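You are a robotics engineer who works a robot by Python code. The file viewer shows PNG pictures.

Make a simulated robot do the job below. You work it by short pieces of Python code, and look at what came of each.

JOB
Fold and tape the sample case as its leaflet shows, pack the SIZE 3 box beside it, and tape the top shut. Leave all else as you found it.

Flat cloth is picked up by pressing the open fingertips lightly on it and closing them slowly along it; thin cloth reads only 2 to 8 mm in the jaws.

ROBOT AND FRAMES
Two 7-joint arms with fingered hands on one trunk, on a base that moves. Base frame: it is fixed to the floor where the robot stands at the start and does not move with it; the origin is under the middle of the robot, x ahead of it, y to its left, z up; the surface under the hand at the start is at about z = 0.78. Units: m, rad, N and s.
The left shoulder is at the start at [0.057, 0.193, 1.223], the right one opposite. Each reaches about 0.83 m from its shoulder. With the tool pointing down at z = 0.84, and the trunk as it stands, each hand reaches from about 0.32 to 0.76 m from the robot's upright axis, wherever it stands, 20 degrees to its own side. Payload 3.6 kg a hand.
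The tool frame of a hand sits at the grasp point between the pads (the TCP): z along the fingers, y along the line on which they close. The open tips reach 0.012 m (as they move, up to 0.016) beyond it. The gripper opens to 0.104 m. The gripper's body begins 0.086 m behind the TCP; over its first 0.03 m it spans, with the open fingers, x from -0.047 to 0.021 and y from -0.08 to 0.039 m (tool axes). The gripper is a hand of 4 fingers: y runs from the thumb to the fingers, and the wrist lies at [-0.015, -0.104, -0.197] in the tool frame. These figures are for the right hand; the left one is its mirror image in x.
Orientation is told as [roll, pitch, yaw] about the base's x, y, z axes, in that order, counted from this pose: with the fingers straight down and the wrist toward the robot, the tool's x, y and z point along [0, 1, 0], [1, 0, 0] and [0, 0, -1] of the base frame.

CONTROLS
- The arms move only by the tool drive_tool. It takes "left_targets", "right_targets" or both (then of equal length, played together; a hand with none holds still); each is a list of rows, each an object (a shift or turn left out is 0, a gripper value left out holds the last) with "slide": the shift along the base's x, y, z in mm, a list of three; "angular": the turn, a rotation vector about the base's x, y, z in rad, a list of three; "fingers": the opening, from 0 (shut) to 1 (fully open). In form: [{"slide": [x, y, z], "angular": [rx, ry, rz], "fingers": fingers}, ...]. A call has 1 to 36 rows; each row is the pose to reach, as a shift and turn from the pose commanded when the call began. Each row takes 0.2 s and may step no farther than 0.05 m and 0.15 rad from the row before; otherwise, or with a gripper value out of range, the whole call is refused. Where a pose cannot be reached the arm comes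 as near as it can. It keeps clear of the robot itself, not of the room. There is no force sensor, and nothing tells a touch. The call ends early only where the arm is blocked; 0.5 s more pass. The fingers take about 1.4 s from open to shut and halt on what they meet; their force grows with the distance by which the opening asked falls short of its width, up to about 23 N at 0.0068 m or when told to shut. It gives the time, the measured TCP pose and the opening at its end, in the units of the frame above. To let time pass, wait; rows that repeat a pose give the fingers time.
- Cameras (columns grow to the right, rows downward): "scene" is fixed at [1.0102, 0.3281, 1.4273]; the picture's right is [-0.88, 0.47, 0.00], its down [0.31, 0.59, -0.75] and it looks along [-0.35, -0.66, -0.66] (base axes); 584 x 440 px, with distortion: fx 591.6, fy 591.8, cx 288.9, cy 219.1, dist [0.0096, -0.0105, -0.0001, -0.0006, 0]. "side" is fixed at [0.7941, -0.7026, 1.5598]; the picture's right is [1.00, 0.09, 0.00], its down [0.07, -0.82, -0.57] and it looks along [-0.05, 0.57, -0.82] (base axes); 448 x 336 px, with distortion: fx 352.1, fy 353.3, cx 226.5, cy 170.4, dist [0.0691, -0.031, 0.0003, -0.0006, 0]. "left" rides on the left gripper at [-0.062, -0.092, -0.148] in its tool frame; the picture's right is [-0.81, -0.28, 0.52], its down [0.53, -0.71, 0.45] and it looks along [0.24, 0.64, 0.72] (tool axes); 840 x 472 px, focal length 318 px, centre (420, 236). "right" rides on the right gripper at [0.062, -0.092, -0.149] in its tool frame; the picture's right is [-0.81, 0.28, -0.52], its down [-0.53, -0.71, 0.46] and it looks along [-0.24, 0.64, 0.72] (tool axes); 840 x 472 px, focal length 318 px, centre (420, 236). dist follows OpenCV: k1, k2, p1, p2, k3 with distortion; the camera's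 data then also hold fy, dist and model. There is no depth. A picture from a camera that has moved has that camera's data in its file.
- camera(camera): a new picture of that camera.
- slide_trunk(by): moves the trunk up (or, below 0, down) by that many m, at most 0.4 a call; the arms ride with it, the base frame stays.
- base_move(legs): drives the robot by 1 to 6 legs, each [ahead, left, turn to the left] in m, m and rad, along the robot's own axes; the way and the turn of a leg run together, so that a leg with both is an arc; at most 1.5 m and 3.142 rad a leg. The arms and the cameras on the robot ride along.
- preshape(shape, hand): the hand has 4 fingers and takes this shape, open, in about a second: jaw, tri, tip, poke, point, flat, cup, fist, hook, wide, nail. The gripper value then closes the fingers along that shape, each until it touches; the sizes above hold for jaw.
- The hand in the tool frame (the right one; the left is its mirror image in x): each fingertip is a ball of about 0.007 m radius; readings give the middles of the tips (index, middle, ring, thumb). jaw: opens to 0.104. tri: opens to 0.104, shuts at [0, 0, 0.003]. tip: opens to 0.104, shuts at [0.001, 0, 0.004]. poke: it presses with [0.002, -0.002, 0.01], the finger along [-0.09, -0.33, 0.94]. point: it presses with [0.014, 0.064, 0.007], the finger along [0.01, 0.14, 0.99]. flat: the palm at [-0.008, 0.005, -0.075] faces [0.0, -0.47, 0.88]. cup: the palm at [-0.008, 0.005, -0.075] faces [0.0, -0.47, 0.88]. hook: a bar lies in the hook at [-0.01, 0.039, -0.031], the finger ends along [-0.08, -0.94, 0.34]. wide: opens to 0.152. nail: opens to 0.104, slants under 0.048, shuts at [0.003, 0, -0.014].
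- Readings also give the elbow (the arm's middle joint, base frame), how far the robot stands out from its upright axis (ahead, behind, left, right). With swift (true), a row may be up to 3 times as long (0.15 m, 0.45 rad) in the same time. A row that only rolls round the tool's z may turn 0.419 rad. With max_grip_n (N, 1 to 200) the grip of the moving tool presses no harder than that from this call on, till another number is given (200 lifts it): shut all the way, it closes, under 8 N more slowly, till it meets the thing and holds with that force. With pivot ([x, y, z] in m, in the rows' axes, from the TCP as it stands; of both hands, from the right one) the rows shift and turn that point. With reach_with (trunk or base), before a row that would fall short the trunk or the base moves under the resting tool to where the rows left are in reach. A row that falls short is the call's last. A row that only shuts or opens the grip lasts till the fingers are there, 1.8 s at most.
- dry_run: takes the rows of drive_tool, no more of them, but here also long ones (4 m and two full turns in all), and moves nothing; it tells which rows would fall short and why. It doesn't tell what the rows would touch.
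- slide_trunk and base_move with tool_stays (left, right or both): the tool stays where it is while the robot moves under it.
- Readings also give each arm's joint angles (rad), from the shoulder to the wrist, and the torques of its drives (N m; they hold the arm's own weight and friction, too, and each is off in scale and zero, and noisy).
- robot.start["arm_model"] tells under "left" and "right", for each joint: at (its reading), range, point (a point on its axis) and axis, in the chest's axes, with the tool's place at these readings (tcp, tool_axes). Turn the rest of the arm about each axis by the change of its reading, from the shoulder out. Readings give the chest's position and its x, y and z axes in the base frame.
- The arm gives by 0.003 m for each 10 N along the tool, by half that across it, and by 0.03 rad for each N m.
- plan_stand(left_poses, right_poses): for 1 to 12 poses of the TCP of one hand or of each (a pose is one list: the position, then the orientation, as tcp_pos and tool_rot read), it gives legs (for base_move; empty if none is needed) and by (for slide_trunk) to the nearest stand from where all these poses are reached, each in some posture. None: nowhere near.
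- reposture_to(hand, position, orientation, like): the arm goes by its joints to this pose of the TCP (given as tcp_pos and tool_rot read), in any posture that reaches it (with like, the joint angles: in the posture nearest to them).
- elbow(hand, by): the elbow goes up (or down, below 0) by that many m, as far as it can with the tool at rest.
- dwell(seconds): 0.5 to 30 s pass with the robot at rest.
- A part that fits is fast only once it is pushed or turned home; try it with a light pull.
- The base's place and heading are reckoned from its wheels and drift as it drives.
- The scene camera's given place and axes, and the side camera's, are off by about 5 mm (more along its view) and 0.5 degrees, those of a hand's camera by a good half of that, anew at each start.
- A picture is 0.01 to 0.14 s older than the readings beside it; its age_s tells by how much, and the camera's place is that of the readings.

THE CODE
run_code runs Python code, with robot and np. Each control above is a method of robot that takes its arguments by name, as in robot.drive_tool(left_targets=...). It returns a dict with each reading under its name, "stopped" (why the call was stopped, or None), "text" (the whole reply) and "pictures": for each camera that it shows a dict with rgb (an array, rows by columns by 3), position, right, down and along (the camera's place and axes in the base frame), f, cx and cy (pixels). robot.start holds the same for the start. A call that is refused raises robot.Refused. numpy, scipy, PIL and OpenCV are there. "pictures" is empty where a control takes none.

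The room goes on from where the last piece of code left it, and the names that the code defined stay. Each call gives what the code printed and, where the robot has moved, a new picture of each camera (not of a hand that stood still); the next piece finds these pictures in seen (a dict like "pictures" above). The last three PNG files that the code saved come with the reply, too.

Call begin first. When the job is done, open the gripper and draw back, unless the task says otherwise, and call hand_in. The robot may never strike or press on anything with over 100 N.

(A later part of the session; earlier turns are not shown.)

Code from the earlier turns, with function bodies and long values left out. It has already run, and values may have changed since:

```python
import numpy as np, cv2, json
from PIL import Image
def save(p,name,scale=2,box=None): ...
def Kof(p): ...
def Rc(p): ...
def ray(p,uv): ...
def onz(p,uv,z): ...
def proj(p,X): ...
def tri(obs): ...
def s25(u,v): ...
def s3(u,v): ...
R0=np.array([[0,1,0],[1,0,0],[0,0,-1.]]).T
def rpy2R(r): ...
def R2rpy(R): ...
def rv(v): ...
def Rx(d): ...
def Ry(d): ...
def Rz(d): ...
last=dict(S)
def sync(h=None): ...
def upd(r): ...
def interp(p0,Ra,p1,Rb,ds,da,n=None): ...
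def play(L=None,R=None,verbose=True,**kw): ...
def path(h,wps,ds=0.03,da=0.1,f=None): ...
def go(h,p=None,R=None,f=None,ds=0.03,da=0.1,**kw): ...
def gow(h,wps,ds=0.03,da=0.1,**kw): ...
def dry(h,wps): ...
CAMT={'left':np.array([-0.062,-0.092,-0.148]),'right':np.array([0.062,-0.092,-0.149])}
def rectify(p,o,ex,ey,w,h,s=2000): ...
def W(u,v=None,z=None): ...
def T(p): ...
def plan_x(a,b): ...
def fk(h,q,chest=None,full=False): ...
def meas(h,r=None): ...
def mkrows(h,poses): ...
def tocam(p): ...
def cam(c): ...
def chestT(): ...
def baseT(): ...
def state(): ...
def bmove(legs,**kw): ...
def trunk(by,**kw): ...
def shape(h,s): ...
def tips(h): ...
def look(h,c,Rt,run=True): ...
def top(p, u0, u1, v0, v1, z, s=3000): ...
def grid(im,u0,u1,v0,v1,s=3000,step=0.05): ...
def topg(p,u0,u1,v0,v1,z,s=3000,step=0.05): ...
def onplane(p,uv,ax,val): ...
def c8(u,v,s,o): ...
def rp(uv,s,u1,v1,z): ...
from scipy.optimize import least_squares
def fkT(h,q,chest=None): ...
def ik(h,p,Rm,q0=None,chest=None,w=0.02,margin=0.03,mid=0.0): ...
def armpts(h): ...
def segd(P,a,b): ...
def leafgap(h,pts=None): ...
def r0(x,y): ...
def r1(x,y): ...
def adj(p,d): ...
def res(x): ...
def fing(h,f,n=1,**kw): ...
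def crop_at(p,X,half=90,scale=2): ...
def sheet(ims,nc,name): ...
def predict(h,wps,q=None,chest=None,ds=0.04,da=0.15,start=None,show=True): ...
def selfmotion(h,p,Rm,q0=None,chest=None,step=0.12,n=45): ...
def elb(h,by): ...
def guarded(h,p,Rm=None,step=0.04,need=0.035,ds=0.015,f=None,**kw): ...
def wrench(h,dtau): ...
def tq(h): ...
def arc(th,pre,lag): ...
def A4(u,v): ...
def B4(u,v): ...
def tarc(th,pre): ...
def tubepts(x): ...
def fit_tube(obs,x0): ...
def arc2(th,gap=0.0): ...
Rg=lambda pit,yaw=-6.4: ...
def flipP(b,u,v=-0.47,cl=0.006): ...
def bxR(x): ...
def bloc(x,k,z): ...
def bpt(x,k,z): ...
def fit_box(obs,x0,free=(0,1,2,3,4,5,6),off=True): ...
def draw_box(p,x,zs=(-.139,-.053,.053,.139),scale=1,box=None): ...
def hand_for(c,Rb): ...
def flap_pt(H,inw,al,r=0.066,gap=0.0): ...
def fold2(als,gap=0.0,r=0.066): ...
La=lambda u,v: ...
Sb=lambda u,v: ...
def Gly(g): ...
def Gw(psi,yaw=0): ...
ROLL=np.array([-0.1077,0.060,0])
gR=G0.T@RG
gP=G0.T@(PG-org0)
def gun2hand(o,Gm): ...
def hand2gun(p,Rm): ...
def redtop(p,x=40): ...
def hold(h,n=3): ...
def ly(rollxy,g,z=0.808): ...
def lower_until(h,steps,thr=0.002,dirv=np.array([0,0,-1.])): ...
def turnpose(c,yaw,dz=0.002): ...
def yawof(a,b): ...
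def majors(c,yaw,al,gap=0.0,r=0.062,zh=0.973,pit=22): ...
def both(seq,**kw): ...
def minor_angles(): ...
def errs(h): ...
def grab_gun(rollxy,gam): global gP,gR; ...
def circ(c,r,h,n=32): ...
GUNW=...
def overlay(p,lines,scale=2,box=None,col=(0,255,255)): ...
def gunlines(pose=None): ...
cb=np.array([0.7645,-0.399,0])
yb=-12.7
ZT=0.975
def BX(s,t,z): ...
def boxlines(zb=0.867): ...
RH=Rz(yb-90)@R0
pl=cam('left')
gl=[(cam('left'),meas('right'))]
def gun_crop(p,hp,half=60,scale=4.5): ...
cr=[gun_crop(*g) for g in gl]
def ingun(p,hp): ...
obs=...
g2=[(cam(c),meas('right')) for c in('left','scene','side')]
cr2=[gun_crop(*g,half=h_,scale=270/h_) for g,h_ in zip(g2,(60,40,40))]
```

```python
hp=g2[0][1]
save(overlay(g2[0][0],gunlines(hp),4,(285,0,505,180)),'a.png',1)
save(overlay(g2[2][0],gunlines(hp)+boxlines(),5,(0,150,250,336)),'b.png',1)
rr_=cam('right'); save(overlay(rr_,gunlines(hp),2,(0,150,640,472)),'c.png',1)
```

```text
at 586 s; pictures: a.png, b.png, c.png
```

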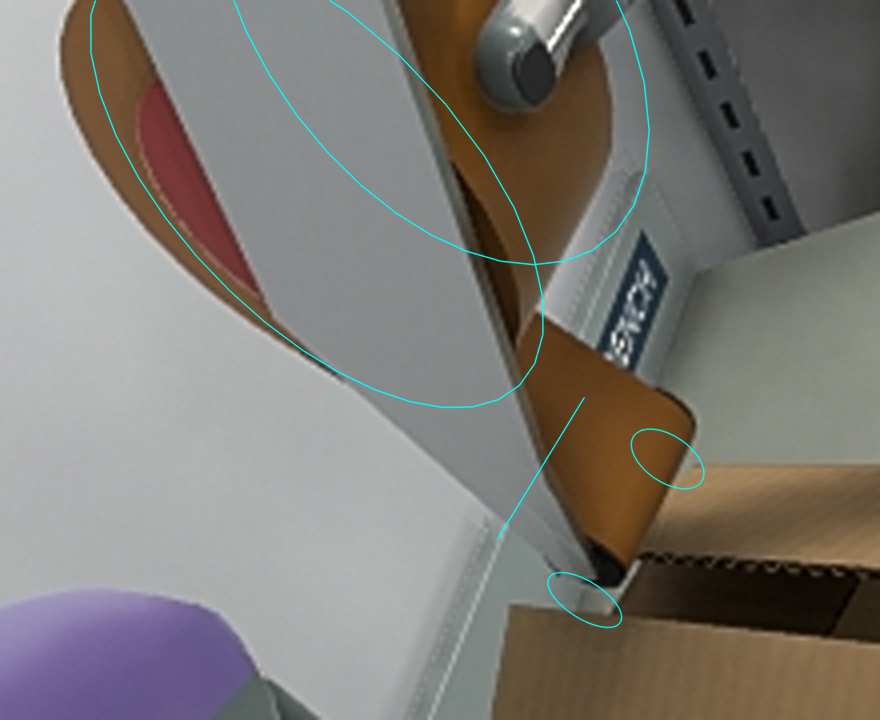

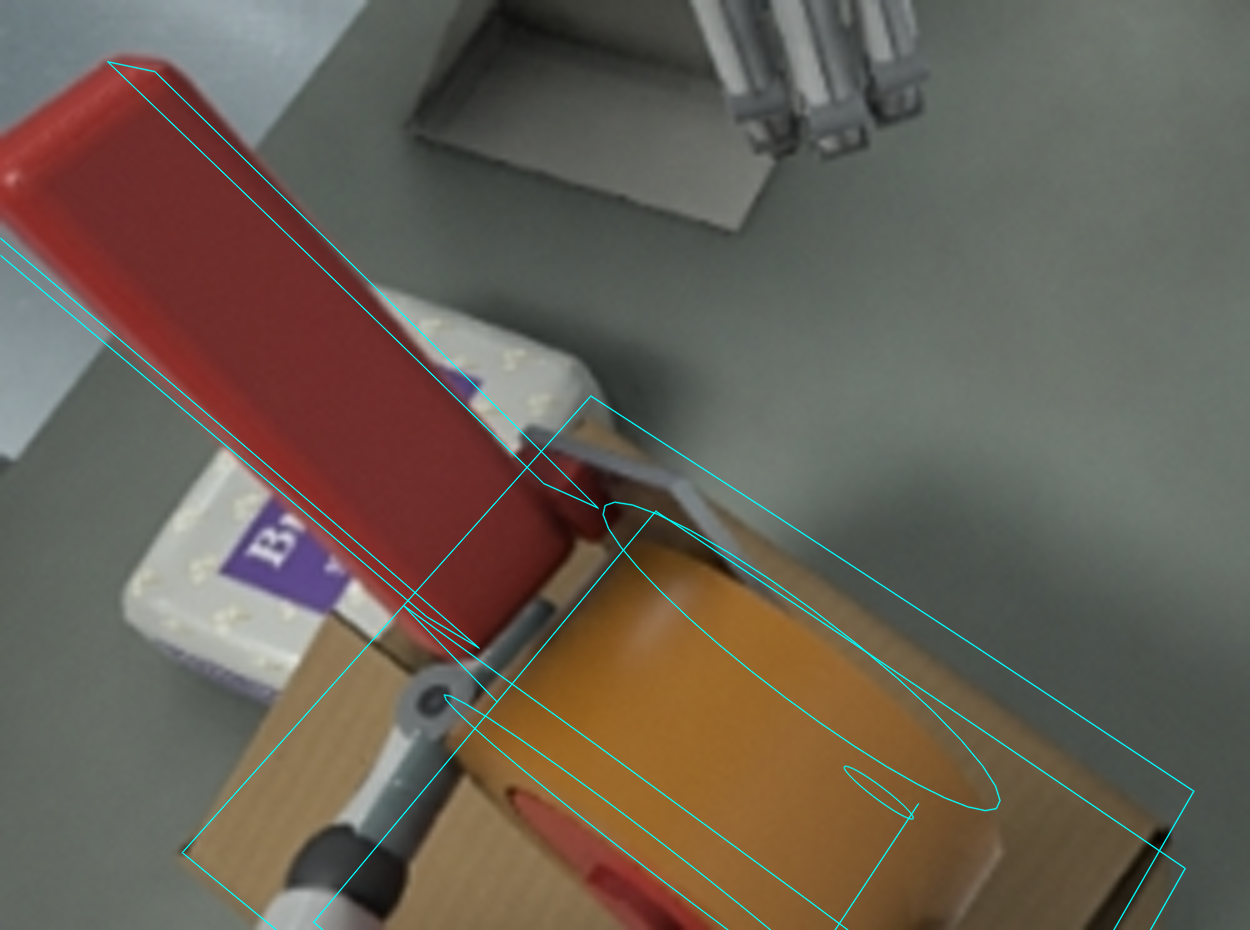

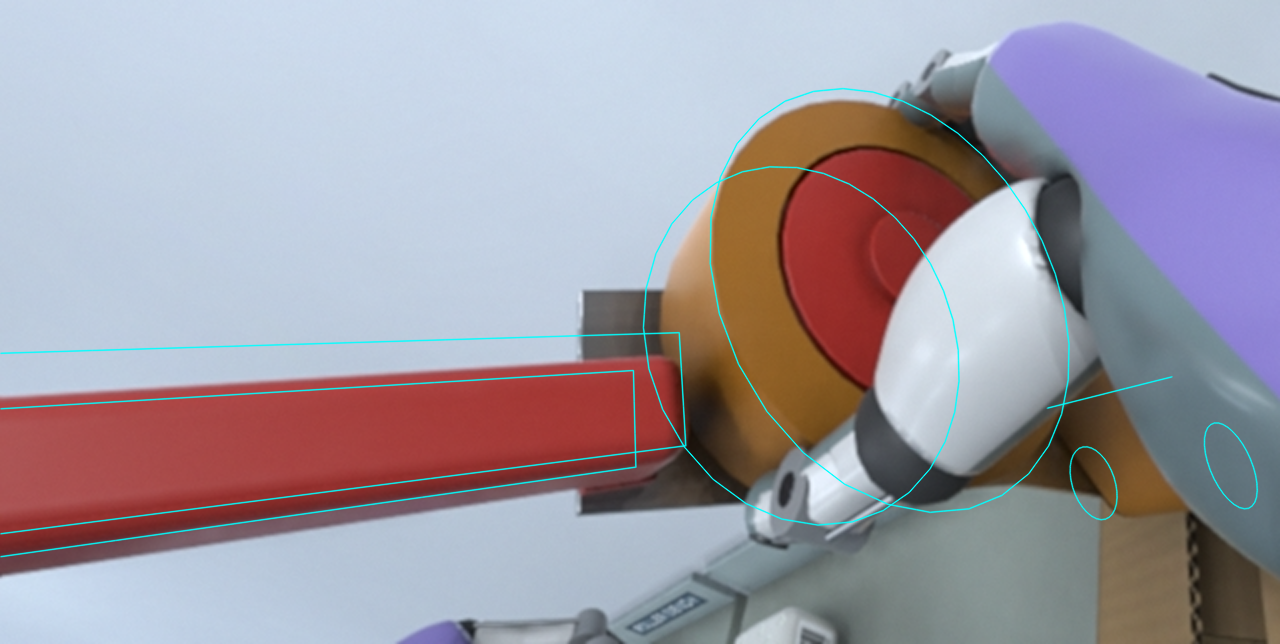

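```python
def curve_res(p,P,uv):
    Q=proj(p,P); A,B=Q[:-1],Q[1:]; d=B-A; t=np.clip(((uv-A)*d).sum(1)/(d*d).sum(1),0,1); E=A+d*t[:,None]-uv; i=np.argmin((E*E).sum(1))
    return (E[i,0]*d[i,1]-E[i,1]*d[i,0])/np.linalg.norm(d[i])
def fit_gun(pts,curves,prior=(0.01,0.08)):
    def tf(x,P): return (np.atleast_2d(P)-ROLL)@rv(x[3:]).T+ROLL+x[:3]
    def rs(x):
        out=list(x[:3]/prior[0])+list(x[3:]/prior[1])
        for p,P,uv,w in pts: out+=list(w*(proj(p,tf(x,P))[0]-uv))
        for p,P,uvs,w in curves: out+=[w*curve_res(p,tf(x,P),np.array(uv)) for uv in uvs]
        return np.array(out)
    so=least_squares(rs,np.zeros(6),loss='soft_l1',x_scale=[.001]*3+[.01]*3); x=so.x
    print('shift mm',(x[:3]*1000).round(1),'rot deg',np.degrees(x[3:]).round(1),'roller',(tf(x,[0,0,0])*1000).round(1),'res',so.fun[6:].round(1)); return tf(x,[0,0,0])[0],rv(x[3:])
def apply_fit(t,Rr):
    global gR,gP
    gP=Rr.T@(gP-t); gR=Rr.T@gR
L3=ingun(*g2[0]); R3=ingun(rr_,hp); a4=lambda u,v:c8(u,v,4,(285,0)); c2=lambda u,v:c8(u,v,2,(0,150))
pts=[(p,[0,0,-.026],uv,1) for p,uv in obs]+[(L3,[0,0,-.026],a4(597,563),1),(obs[0][0],[0,0,.024],c8(368,238,4.5,cr[0][1]),1),(L3,[0,0,.026],a4(660,420),1)]
cur=[(L3,circ(ROLL,.055,-.024,90),[a4(*x) for x in[(60,50),(75,115),(130,205),(200,268)]],.7),(L3,circ(ROLL,.055,.024,90),[a4(*x) for x in[(600,45),(611,120)]],.7),
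(R3,circ(ROLL,.055,.024,90),[c2(*x) for x in[(840,100),(760,130),(715,200),(718,300),(770,410)]],.3),(R3,circ(ROLL,.055,-.024,90),[c2(*x) for x in[(662,300),(680,235),(700,465)]],.3),
(R3,np.array([[-.167,.047,.014],[-.292,.047,.014]]),[c2(*x) for x in[(0,398),(400,372),(650,357)]],.2)]
t_,Rr_=fit_gun(pts,cur); apply_fit(t_,Rr_)
GUNW[2:4]=[circ(ROLL,.055,.024),circ(ROLL,.055,-.024)]
a=overlay(g2[0][0],gunlines(hp),3,(285,0,505,180)); b=overlay(g2[2][0],gunlines(hp)+boxlines(),3,(0,156,220,336)); sheet([a,b],2,'a.png')
```

```text
shift mm [ 1.5  2.5 -1.3] rot deg [-3.9 -6.2  1. ] roller [[ 1.7  4.8 14.4]] res [ 1.5  1.3 -3.5  1.5 -1.5 -0.3  0.5  0.3 -0.6 -0.   2.3 -2.1 -2.6 -0.5  0.4  1.9  2.1  3.6 -1.2 -2.5 -3.1 -3.1 -1.3 -1.6 -0.6  1.1 -0.4 -1.1 -1.7]
at 586 s; pictures: a.png
```

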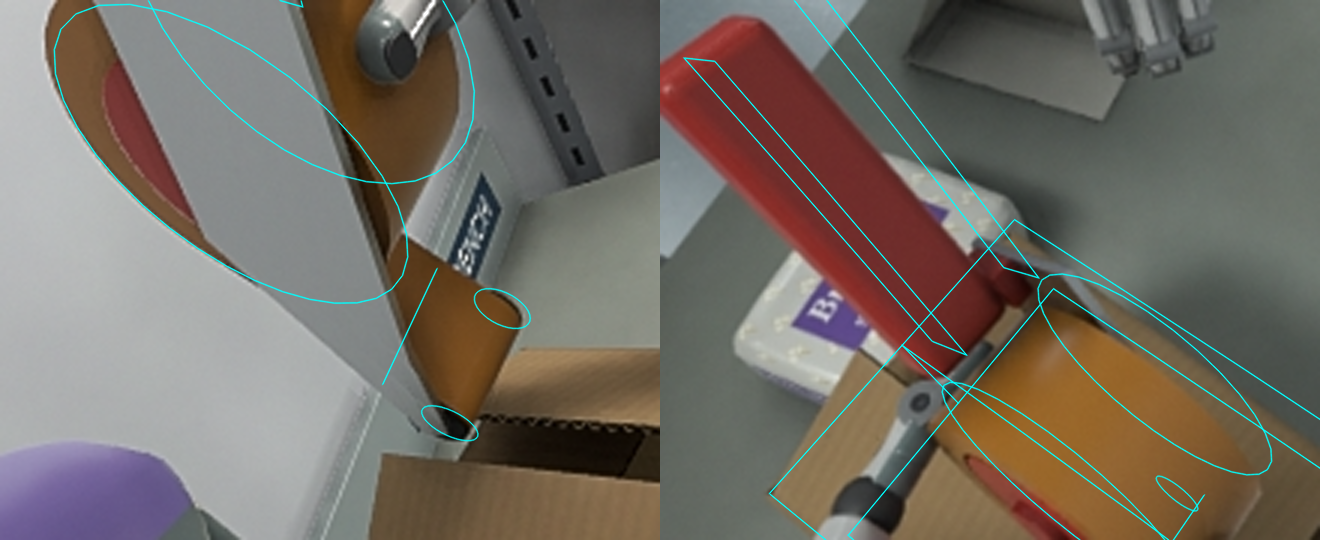

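```python
gP=Rr_@gP+t_; gR=Rr_@gR   # undo
Rr_=rv(np.radians(-4.5)*gR[:,1]); t_=np.array([-0.0003,0.0024,-0.0142])-Rr_@np.array([0,0,-0.026]); print(t_); apply_fit(t_,Rr_)
gow('right',[gun2hand(BX(0.09,0.0,1.04),Gw(12,yb))],ds=0.015,da=0.06); hold('right',6)
Rt=Rz(yb-25)@Ry(-35)@R0; pt=BX(-0.24,0.0,1.14)-Rt@CAMT['left']; print(pt,(pt-cb)@Rz(yb))
predict('left',[(pt,Rt)])
if guarded('left',pt,Rt,f=0.2):
    hold('left'); pl=cam('left'); hp=meas('right'); u,v=proj(pl,BX(0.09,0,1.03))[0].astype(int); bx=(u-110,max(v-110,0),u+110,max(v-110,0)+220); print(bx)
    sheet([overlay(pl,[],4,bx),overlay(pl,gunlines()+boxlines(),4,bx)],2,'a.png')
```

```text
[-0.0021  0.0034  0.0117]
right at [ 0.8884 -0.4221  1.1588] err mm [ 0.7 -0.3 -1.8] deg [ 0.2 -0.1  0.3] op 0.1011
[ 0.6951 -0.3952  1.0715] [-0.0686 -0.0115  1.0715]
left [ 0.6951 -0.3952  1.0715] err 0.000 q [ 1.84  1.05 -1.64  2.39  0.23 -0.71  1.31] el [0.45 0.01 1.2 ] wr [ 0.55 -0.26  1.17] leaf [0.12  0.09  0.142 0.162]
left at [ 0.6954 -0.3953  1.0728] gap [0.118 0.089 0.141 0.161] q [ 1.8   1.05 -1.61  2.37  0.23 -0.7   1.29]
(np.int64(282), np.int64(183), np.int64(502), np.int64(403))
at 596 s; pictures: scene, right, left, side, a.png
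```

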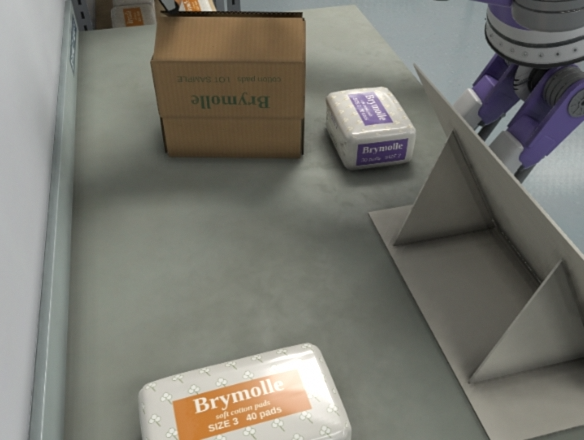

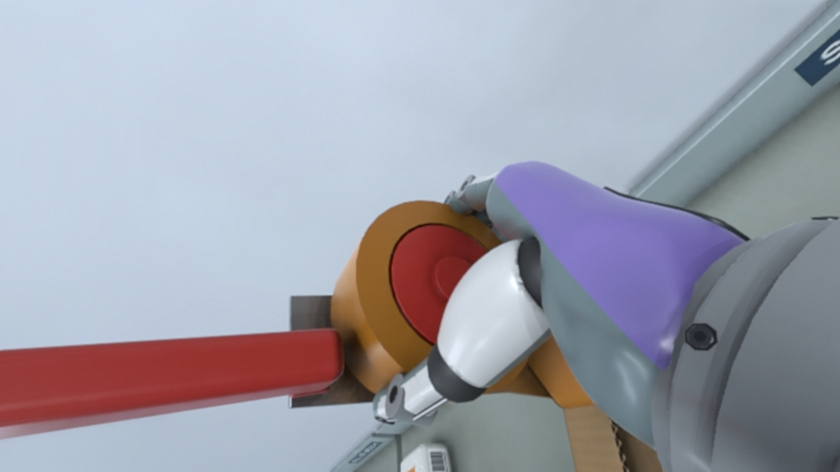

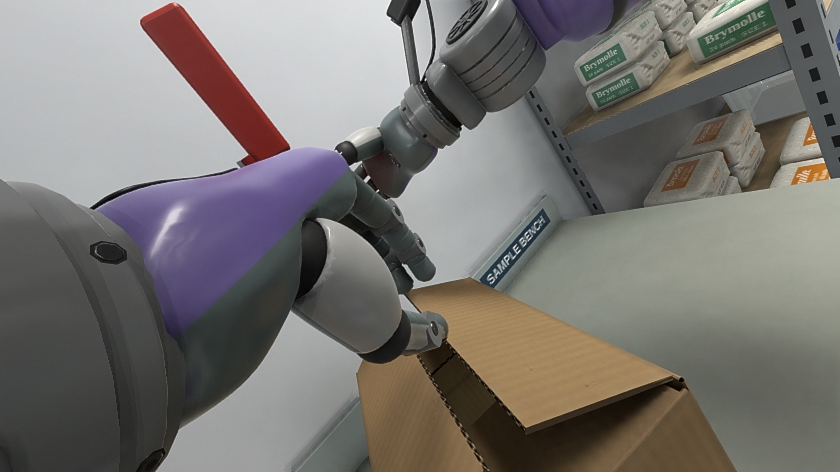

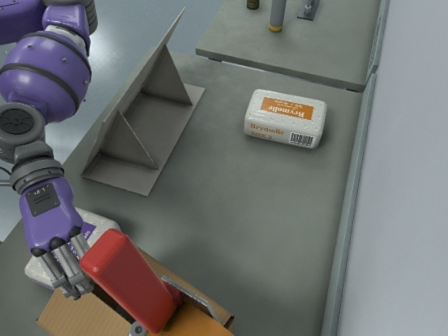

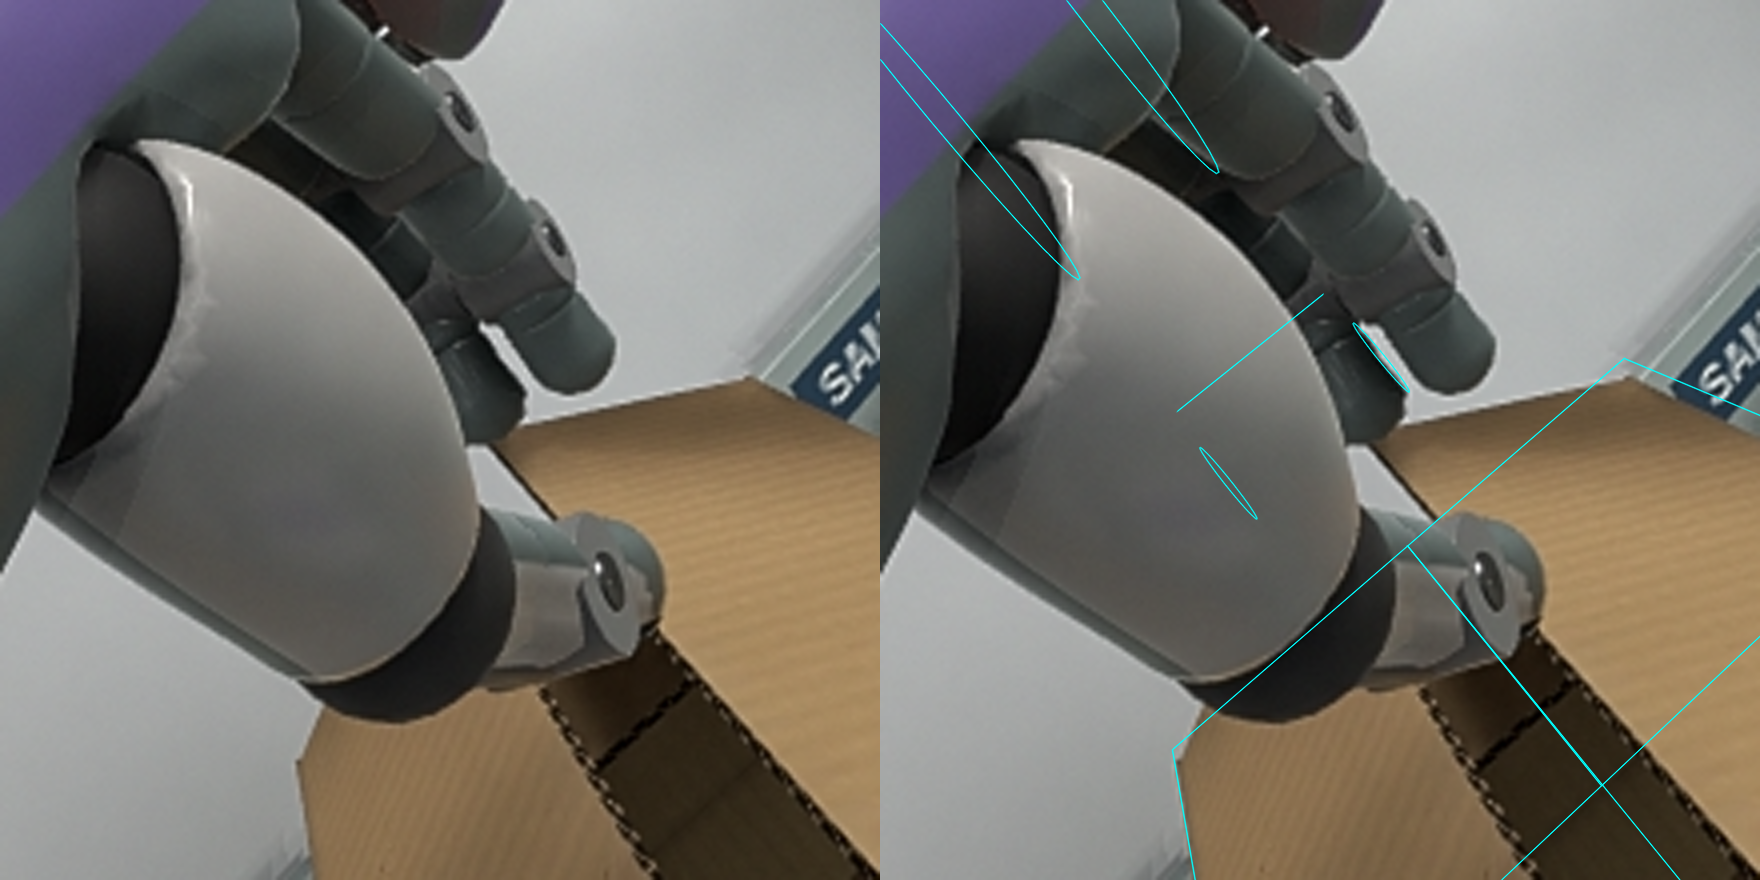

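```python
Rt=Rz(yb+8)@Ry(-35)@R0; pt=BX(-0.22,0.0,1.15)-Rt@CAMT['left']; print(pt,(pt-cb)@Rz(yb))
predict('left',[(pt,Rt)])
if guarded('left',pt,Rt,f=0.2):
    hold('left'); pl=cam('left'); hp=meas('right'); u,v=proj(pl,BX(0.09,0,1.05))[0].astype(int); bx=(u-110,max(v-110,0),u+110,max(v-110,0)+220); print(bx)
    sheet([overlay(pl,[],4,bx),overlay(pl,gunlines()+boxlines(),4,bx)],2,'a.png')
```

```text
[ 0.7147 -0.302   1.0815] [-0.0699  0.0837  1.0815]
left [ 0.7147 -0.302   1.0815] err 0.001 q [ 1.77  1.05 -1.55  2.48  0.15 -1.36  1.52] el [0.45 0.01 1.19] wr [ 0.52 -0.27  1.18] leaf [0.116 0.092 0.144 0.164]
left at [ 0.7162 -0.3023  1.0808] gap [0.113 0.097 0.144 0.177] q [ 1.76  1.05 -1.54  2.48  0.14 -1.35  1.51]
(np.int64(428), np.int64(78), np.int64(648), np.int64(298))
at 600 s; pictures: scene, left, side, a.png
```

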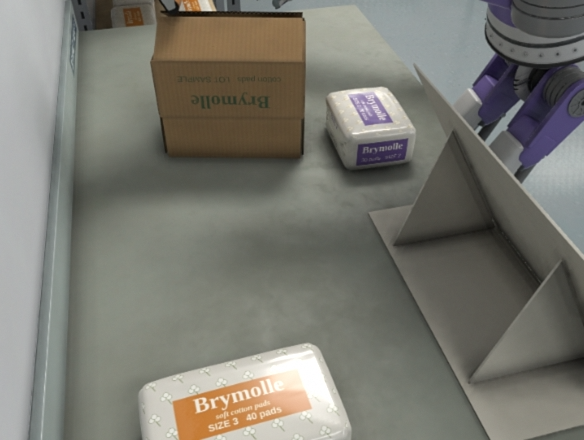

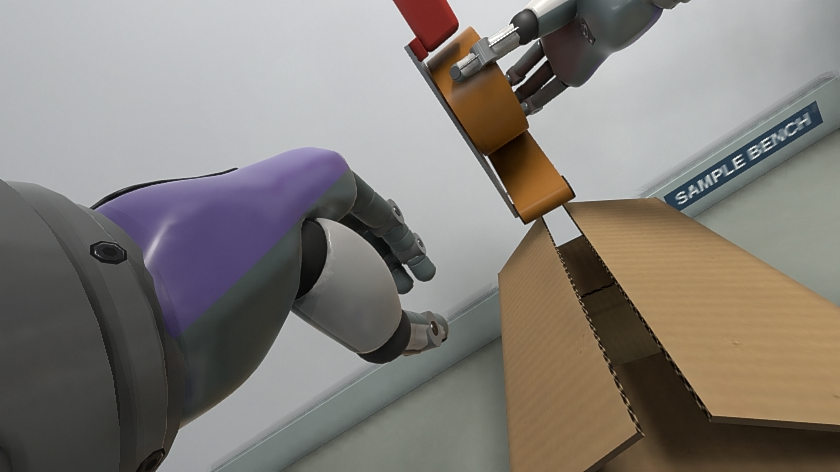

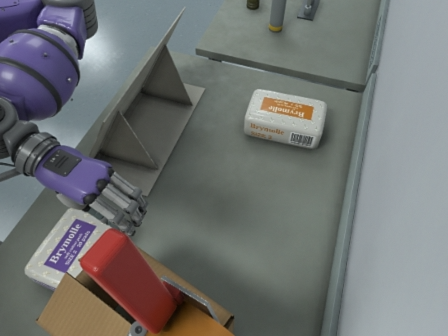

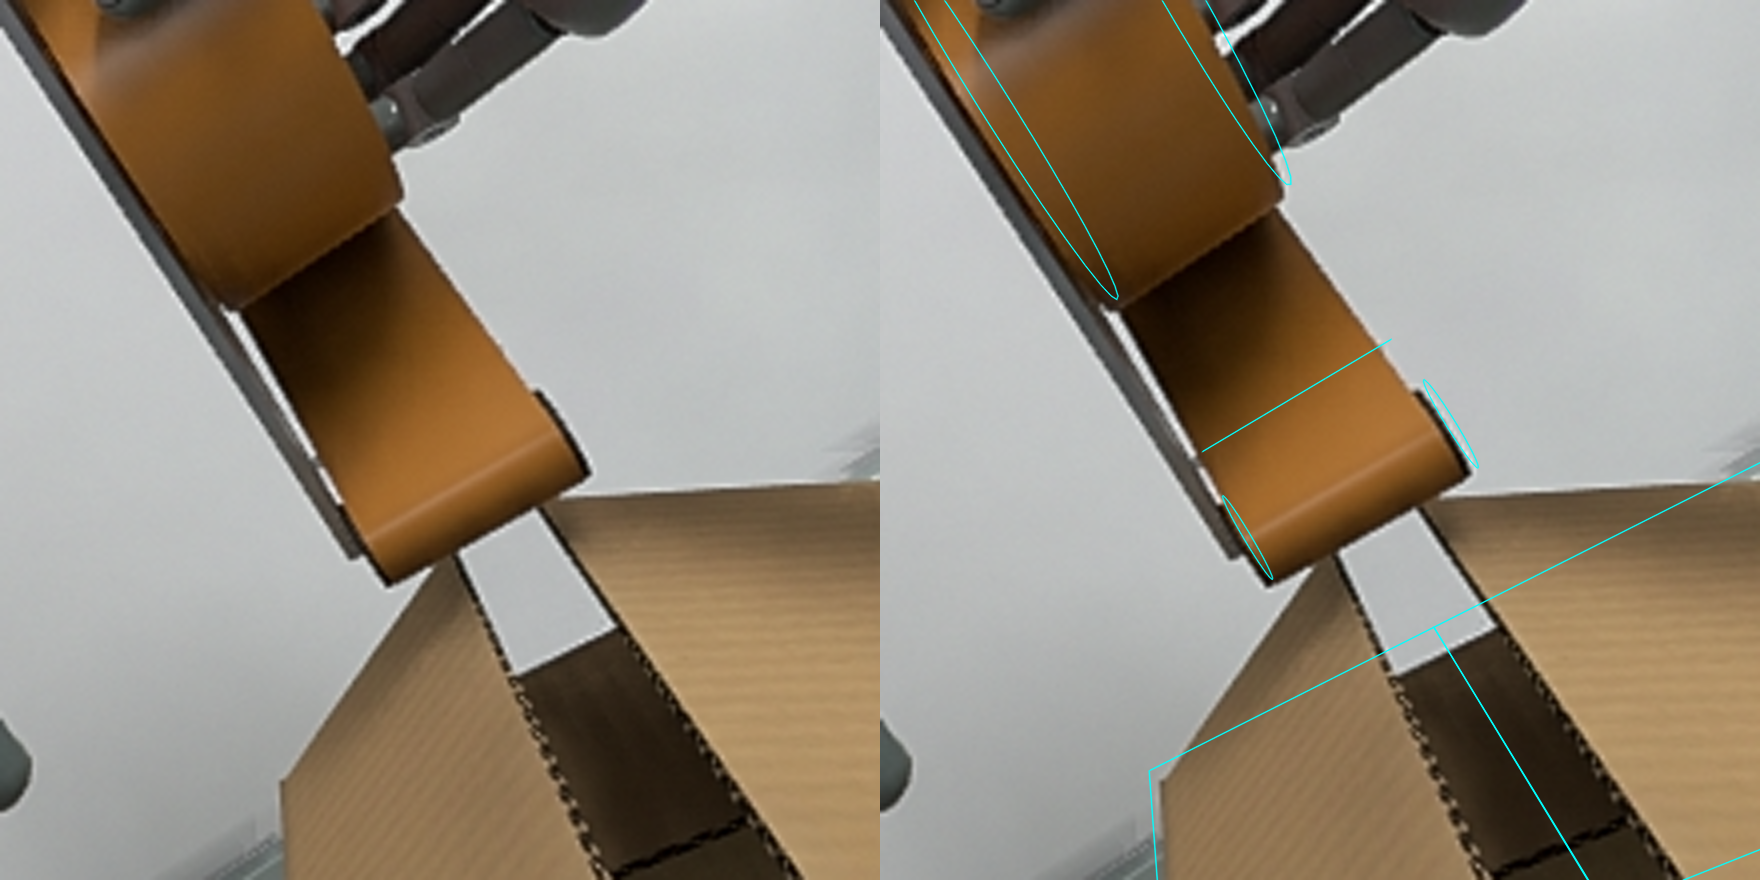

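```python
def gp(s,z,psi,t=0.0): return gun2hand(BX(s,t,z),Gw(psi,yb))
wp=[gp(0.165,1.04,10),gp(0.165,0.925,10)]
predict('right',wp+[gp(0.13,0.925,10),gp(0.11,0.985,10)]); r=dry('right',wp)
if 'short' not in r['text']:
    gow('right',wp,ds=0.012)
    guarded('left',BX(-0.02,0.06,1.09),Rz(yb-50)@Ry(-10)@R0,f=0.36)
    guarded('left',BX(0.02,0.0,1.04),RH,f=0.36); print(last['left_opening'],(tips('left')-cb)@Rz(yb))
    t0=tq('left')
    for z in [1.02,1.0,0.99,0.984,0.980,0.977]:
        play(L=path('left',[(BX(0.02,0,z),RH)],0.006)+[(BX(0.02,0,z),RH)],verbose=False); F=wrench('left',tq('left')-t0); print(z,errs('left'),F.round(1),tips('left')[:,2])
        if F[2]<-12: break
```

```text
right [ 0.9649 -0.4392  1.1593] err 0.000 q [ 1.87  0.47 -1.61  1.08  2.72 -0.11  0.7 ] el [ 0.56 -0.75  1.2 ] wr [ 0.82 -0.61  1.17] leaf [0.539 0.48  0.447 0.51 ]
right [ 0.9649 -0.4392  1.0443] err 0.000 q [ 1.51  0.35 -1.21  0.86  2.62 -0.24  0.37] el [ 0.55 -0.71  1.1 ] wr [ 0.82 -0.61  1.05] leaf [0.516 0.488 0.468 0.521]
right [ 0.9308 -0.4315  1.0443] err 0.000 q [ 1.5   0.47 -1.31  1.14  2.61 -0.07  0.45] el [ 0.54 -0.75  1.1 ] wr [ 0.78 -0.6   1.05] leaf [0.534 0.469 0.438 0.497]
right [ 0.9113 -0.4271  1.1043] err 0.000 q [ 1.74  0.58 -1.59  1.37  2.73  0.09  0.6 ] el [ 0.55 -0.78  1.17] wr [ 0.76 -0.59  1.11] leaf [0.541 0.462 0.424 0.491]
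every row is in reach
right at [ 0.9647 -0.4408  1.0439] err mm [-0.3 -1.6 -0.4] deg [0.1 0.3 0.2] op 0.1008
left at [ 0.76   -0.3378  1.0891] gap [0.15  0.149 0.22  0.215] q [ 2.08  0.9  -1.6   1.71  1.93 -0.84 -0.39]
left at [ 0.7843 -0.4033  1.0405] gap [0.122 0.128 0.304 0.269] q [ 1.97  0.38 -1.54  1.03  2.15 -1.35 -1.2 ]
0.0361 [[ 0.0135 -0.0262  1.0363]
 [ 0.0311 -0.0252  1.0355]
 [ 0.0478 -0.0256  1.0402]
 [ 0.0196  0.027   1.0383]]
1.02 (array([ 0.3, -0.7, -1.6]), 0.3) [-2.2  2.2 -1.1] [1.0142 1.0135 1.0182 1.0162]
1.0 (array([ 0.3, -1. ,  0.6]), 0.3) [-2.3  2.4 -3.6] [0.9964 0.996  1.0004 0.9977]
0.99 (array([ 1.3, -1.9,  0.6]), 0.3) [-2.2  0.9 -6.1] [0.9871 0.9867 0.9904 0.9877]
0.984 (array([-0.2, -2.2,  2. ]), 0.4) [-1.6  0.9 -6.1] [0.9825 0.9815 0.9858 0.9833]
0.98 (array([-0.2, -2.2,  4.9]), 0.3) [  0.2   0.7 -10.8] [0.9814 0.9808 0.9847 0.9822]
0.977 (array([-1.1, -4.2,  6.9]), 0.2) [ -1.    2.9 -14.5] [0.981  0.9811 0.984  0.9815]
at 619 s; pictures: scene, right, left, side
```

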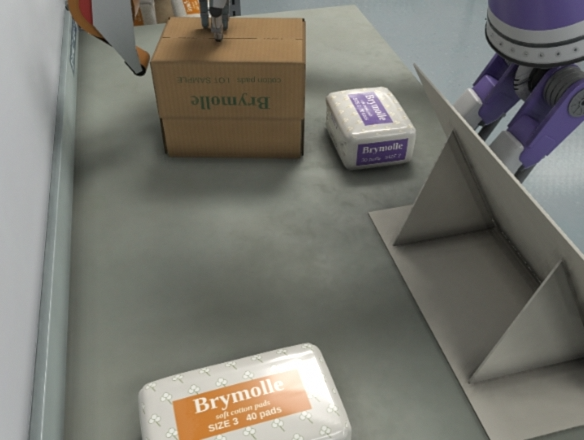

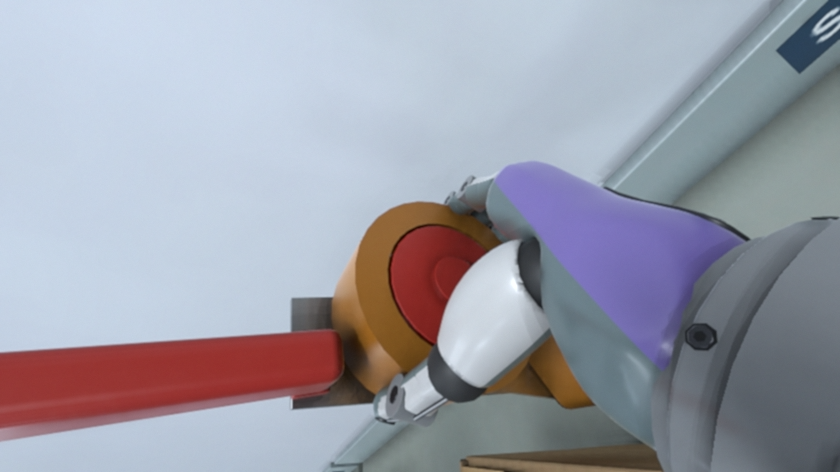

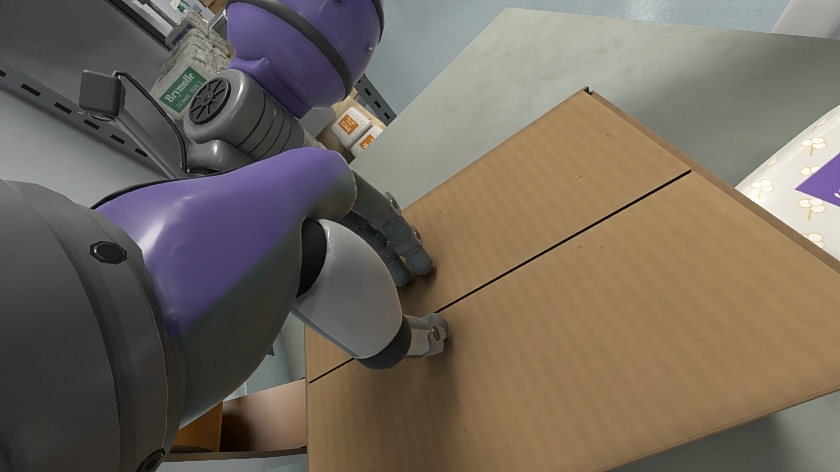

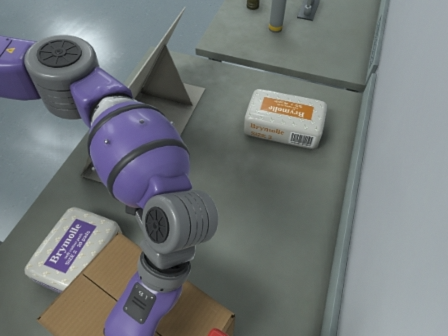

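```python
state()
```

```text
left [ 0.7829 -0.4076  0.9839] [   0.    -0.2 -102.7] op 0.0339 jaw q [ 1.87  0.37 -1.56  1.    2.13 -1.28 -1.27] el [ 0.58 -0.16  1.2 ]
right [ 0.9638 -0.4404  1.0446] [ 94.7  20.1 -12.7] op 0.1005 wide q [ 1.46  0.32 -1.07  0.86  2.34 -0.28  0.53] el [ 0.55 -0.71  1.09]
t 618.7 base [ 0.2195 -0.4405  0.0046] chest [ 0.2546 -0.4378  1.2339] bow 22.5 trunk [-0.455, 0.082]
at 619 s; pictures: none, as the robot has not moved
```

```python
ps={c:cam(c) for c in('scene','side','left','right')}
Image.fromarray(overlay(ps['scene'],gunlines()+boxlines(),3)).save('a.png')
save(ps['left'],'b.png',2); save(ps['right'],'c.png',2)
print(hand2gun(*meas('right')))
```

```text
(array([ 0.9243, -0.4361,  0.9253]), array([[ 0.169 ,  0.9604, -0.2215],
       [-0.0359, -0.2186, -0.9752],
       [-0.985 ,  0.1727, -0.0025]]))
at 619 s; pictures: a.png, b.png, c.png
```

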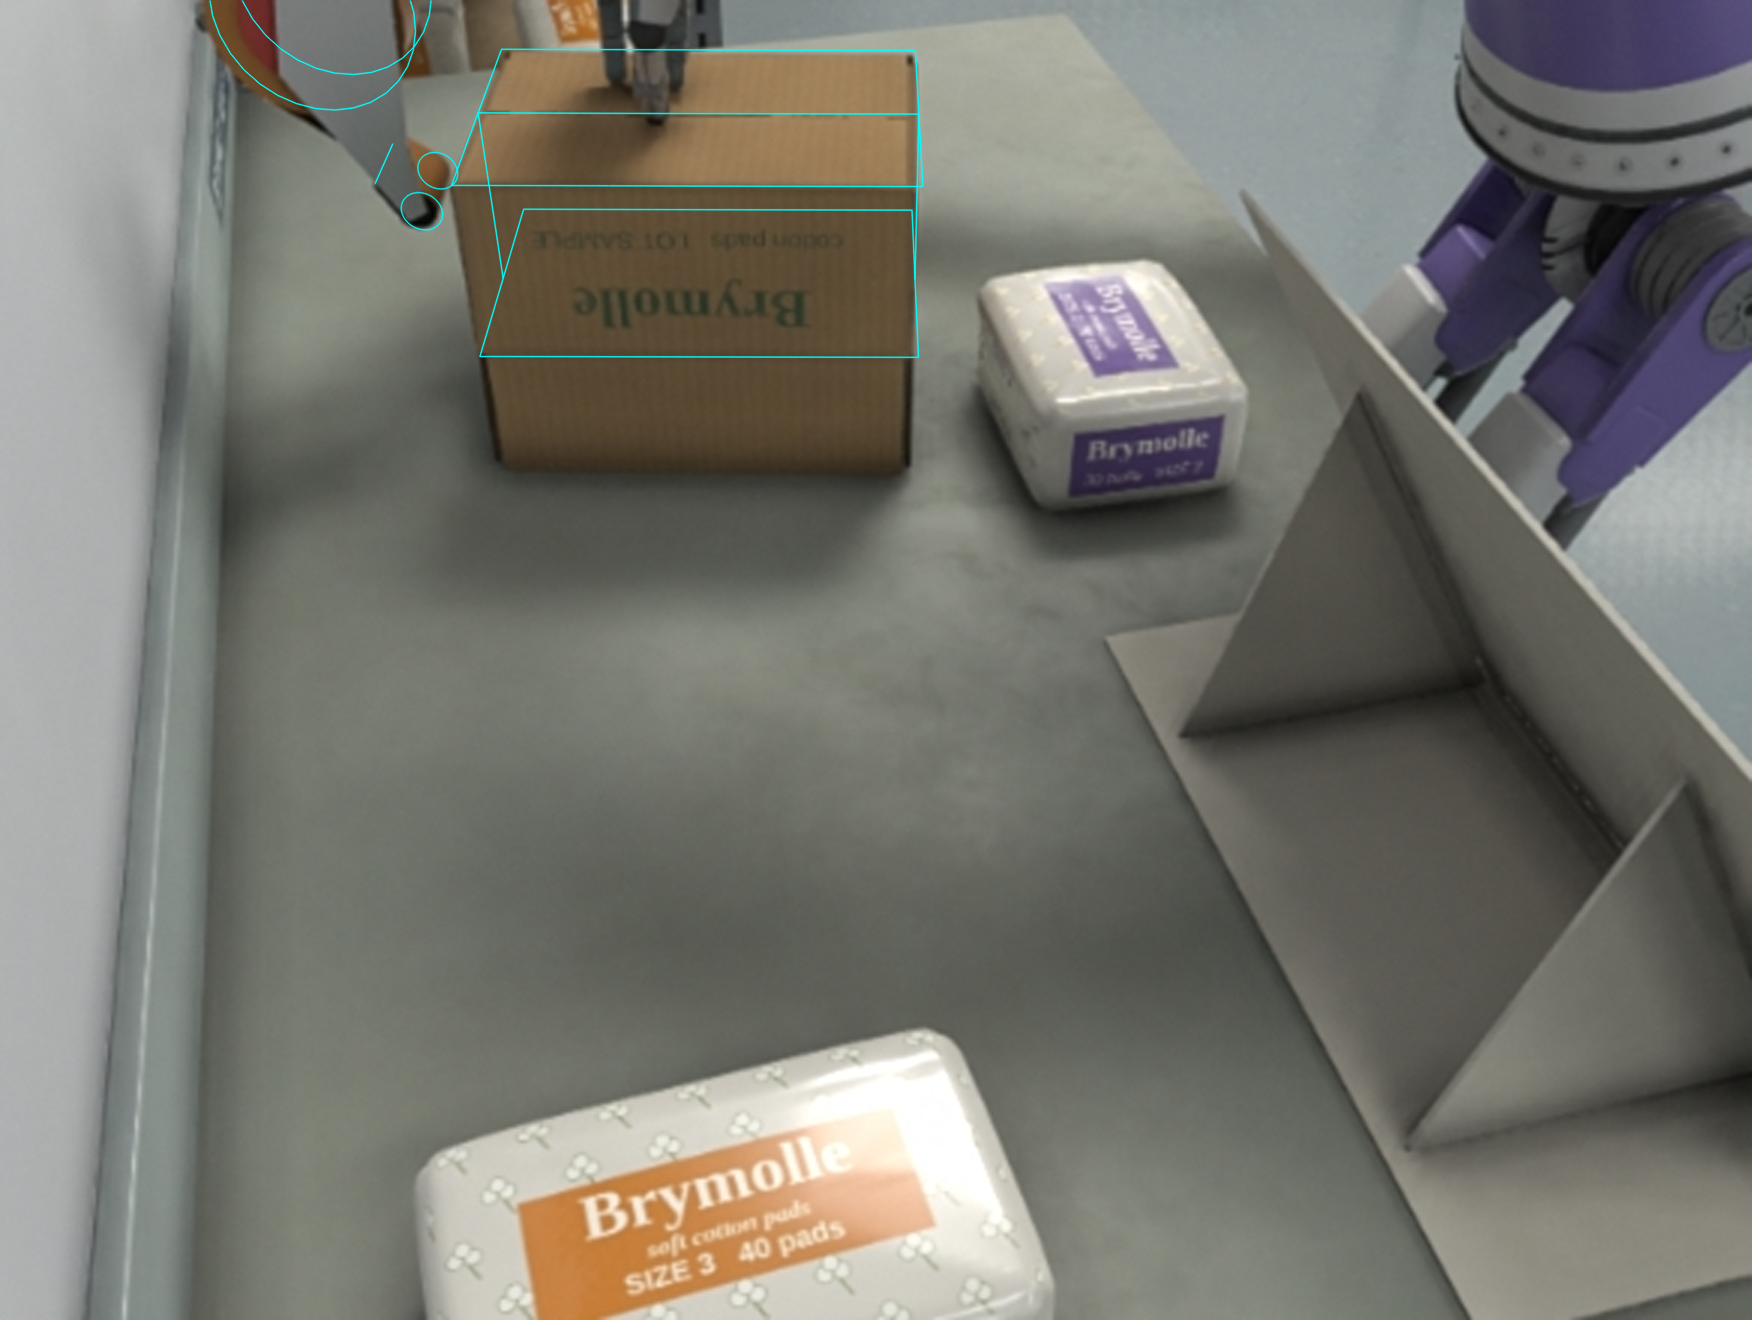

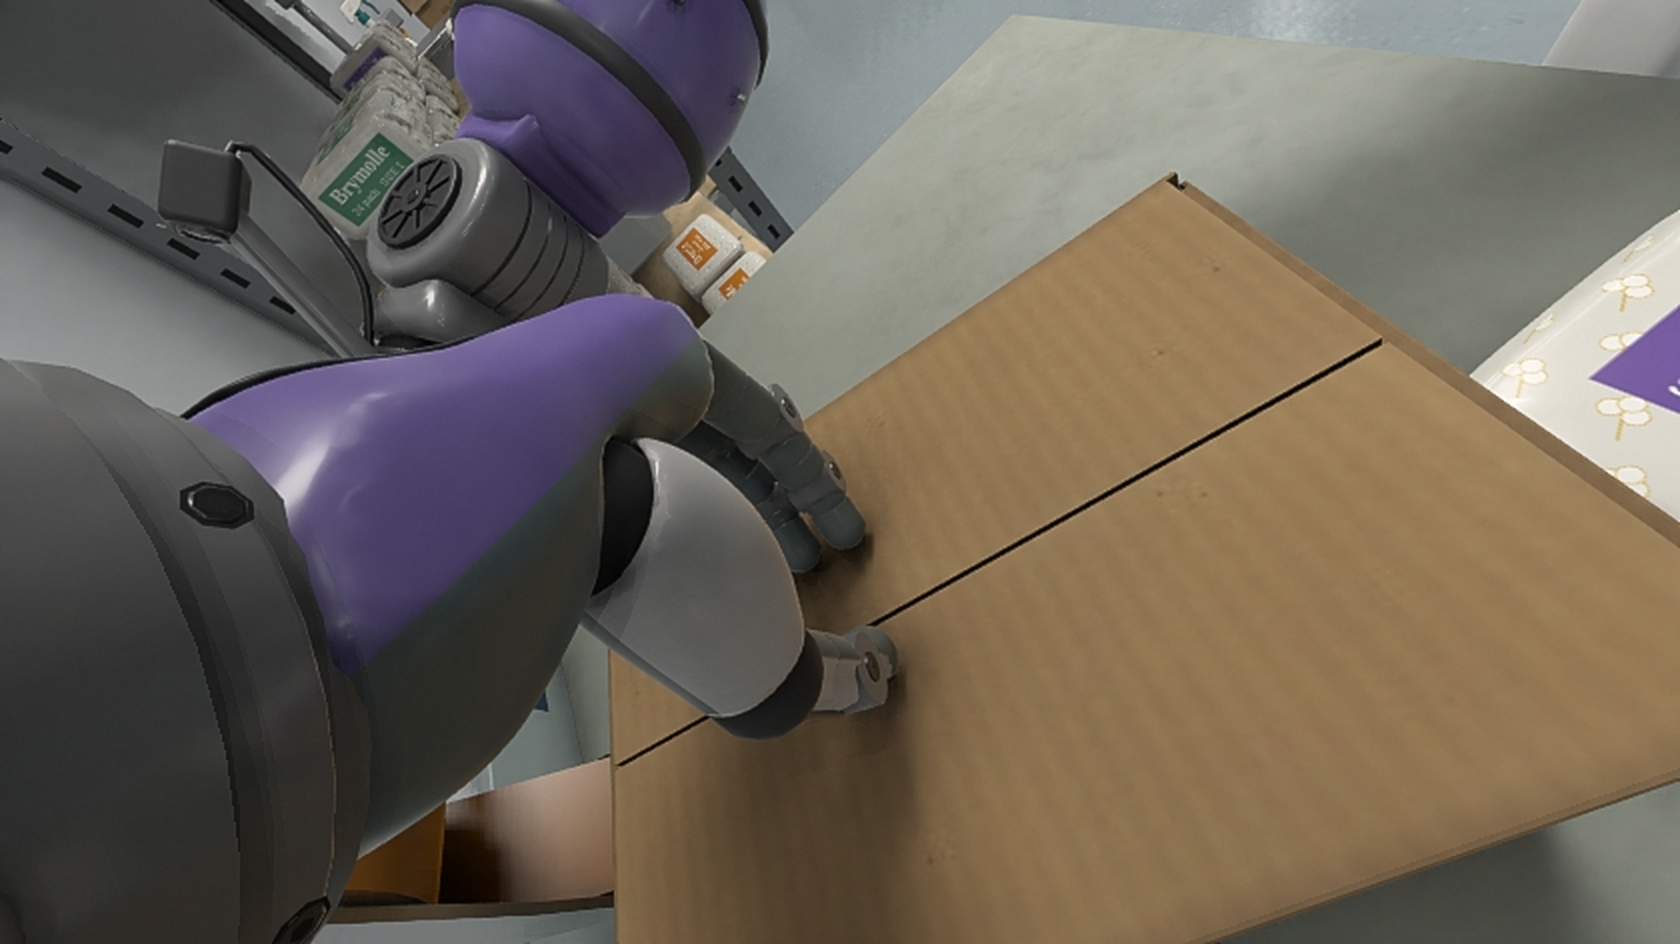

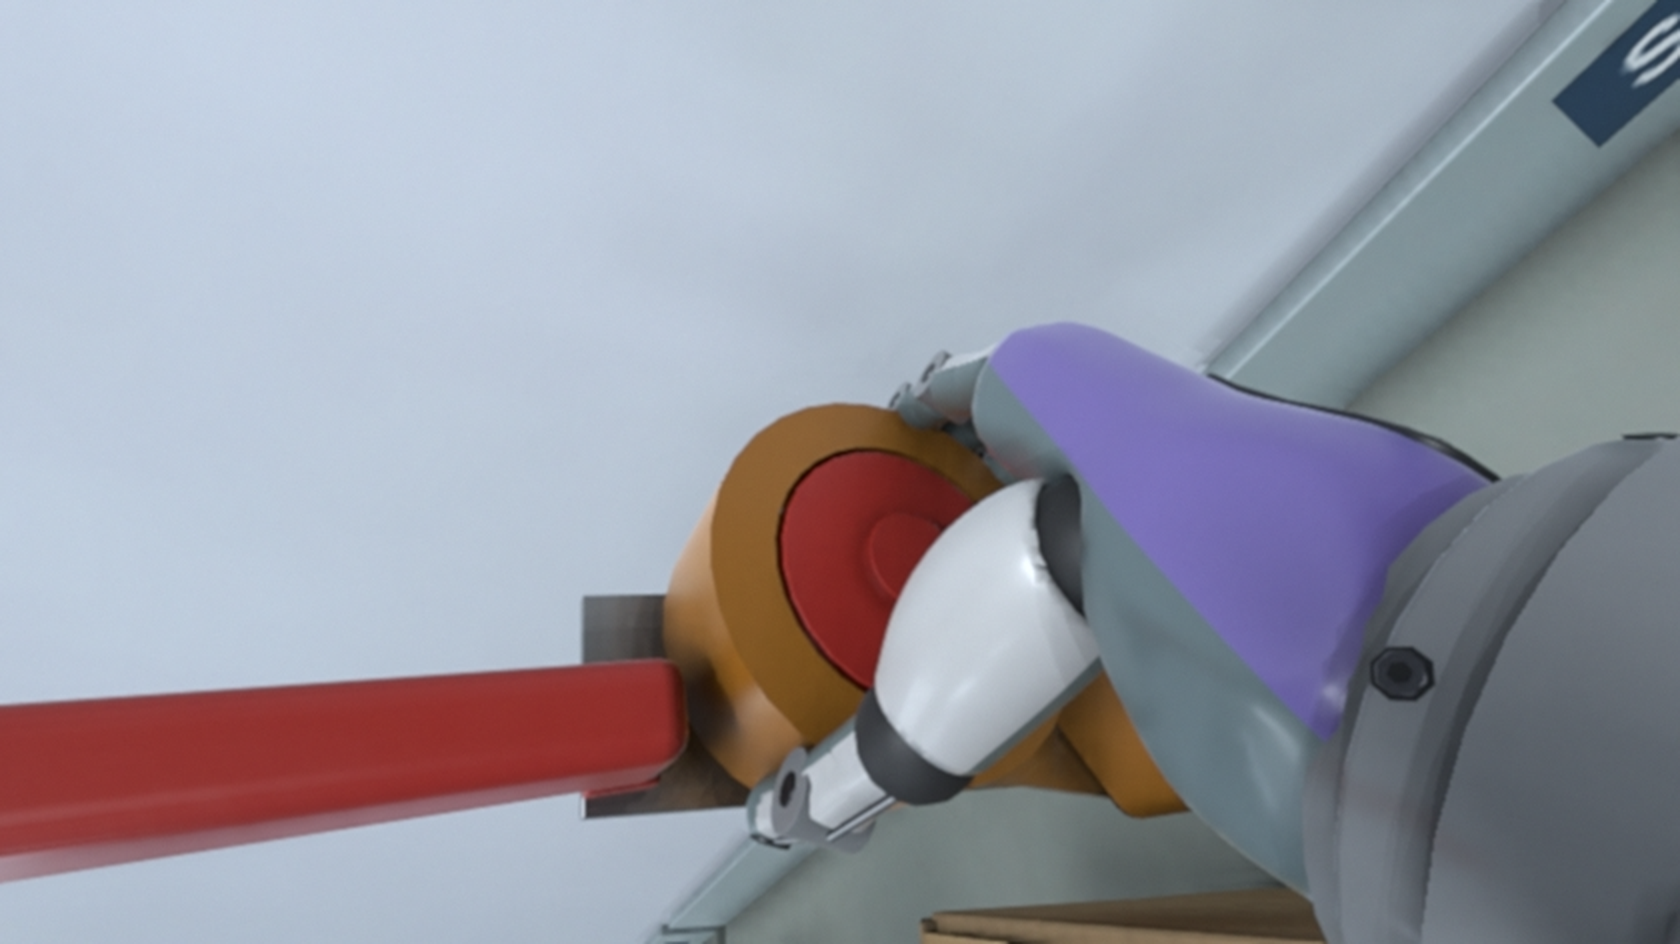

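```python
def inbox(p): return Rz(-yb)@(np.array(p)-np.r_[cb[:2],0])
def rollerB():
    o,Gm=hand2gun(*meas('right')); return inbox(o)
def gstep(s,z,psi,t=0.0,n=2,ref=None,pr=True):
    p,Rm=gp(s,z,psi,t)
    rows=path('right',[(p,Rm)],0.006,0.03)
    r=play(R=rows+[rows[-1]]*(n-1),verbose=False)
    b=rollerB(); d=tq('right')-(ref if ref is not None else 0)
    if pr: print(f's{s:.3f} z{z:.3f} psi{psi:.0f} roller err',((b-[s,t,z])*1000).round(1),'dtq',d.round(2),'op',last['right_opening'])
    return r
print(cb)
gstep(0.160,0.921,10); gstep(0.155,0.921,10)
t0=tq('right'); 
for s in np.arange(0.152,0.1375,-0.002): gstep(s,0.921,10,ref=t0)
ps={c:cam(c) for c in('scene','left','right')}
Image.fromarray(overlay(ps['scene'],gunlines()+boxlines(),6,box=(60,0,320,170))).save('a.png')
```

```text
[ 0.7645 -0.399   0.    ]
s0.160 z0.921 psi10 roller err [-1.6  0.5 -1.2] dtq [16.46 -1.16  7.28  5.27  0.71  0.49 -0.14] op 0.1005
s0.155 z0.921 psi10 roller err [-0.7 -1.  -1.1] dtq [16.52 -1.02  7.8   4.84  0.64  0.55 -0.14] op 0.1005
s0.152 z0.921 psi10 roller err [-1.  -0.4 -2.1] dtq [-0.24  0.82 -0.28  0.78 -0.09  0.15  0.02] op 0.1005
s0.150 z0.921 psi10 roller err [-0.3 -0.5 -1.3] dtq [-0.2   0.83 -0.19  0.61 -0.12  0.26  0.09] op 0.1005
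s0.148 z0.921 psi10 roller err [-1.3 -0.  -0.2] dtq [-0.54  0.8   0.17  0.19 -0.05  0.12  0.  ] op 0.1005
s0.146 z0.921 psi10 roller err [-0.2 -1.4 -1.7] dtq [-0.33  1.2   0.08  0.33 -0.13  0.24  0.06] op 0.1005
s0.144 z0.921 psi10 roller err [ 0.8  0.6 -0.4] dtq [-0.63  0.87  0.35  0.39 -0.13  0.06  0.04] op 0.1005
s0.142 z0.921 psi10 roller err [-0.3  0.5 -0.7] dtq [-0.07  0.95  0.35  0.3  -0.17  0.29  0.08] op 0.1005
s0.140 z0.921 psi10 roller err [-1.7 -0.4 -1.3] dtq [ 0.13  1.35  0.3   0.14 -0.19  0.35  0.06] op 0.1005
s0.138 z0.921 psi10 roller err [-0.5  0.1 -1.7] dtq [-0.91  0.41  0.85  0.25 -0.27  0.24  0.04] op 0.1005
at 625 s; pictures: scene, right, side, a.png
```

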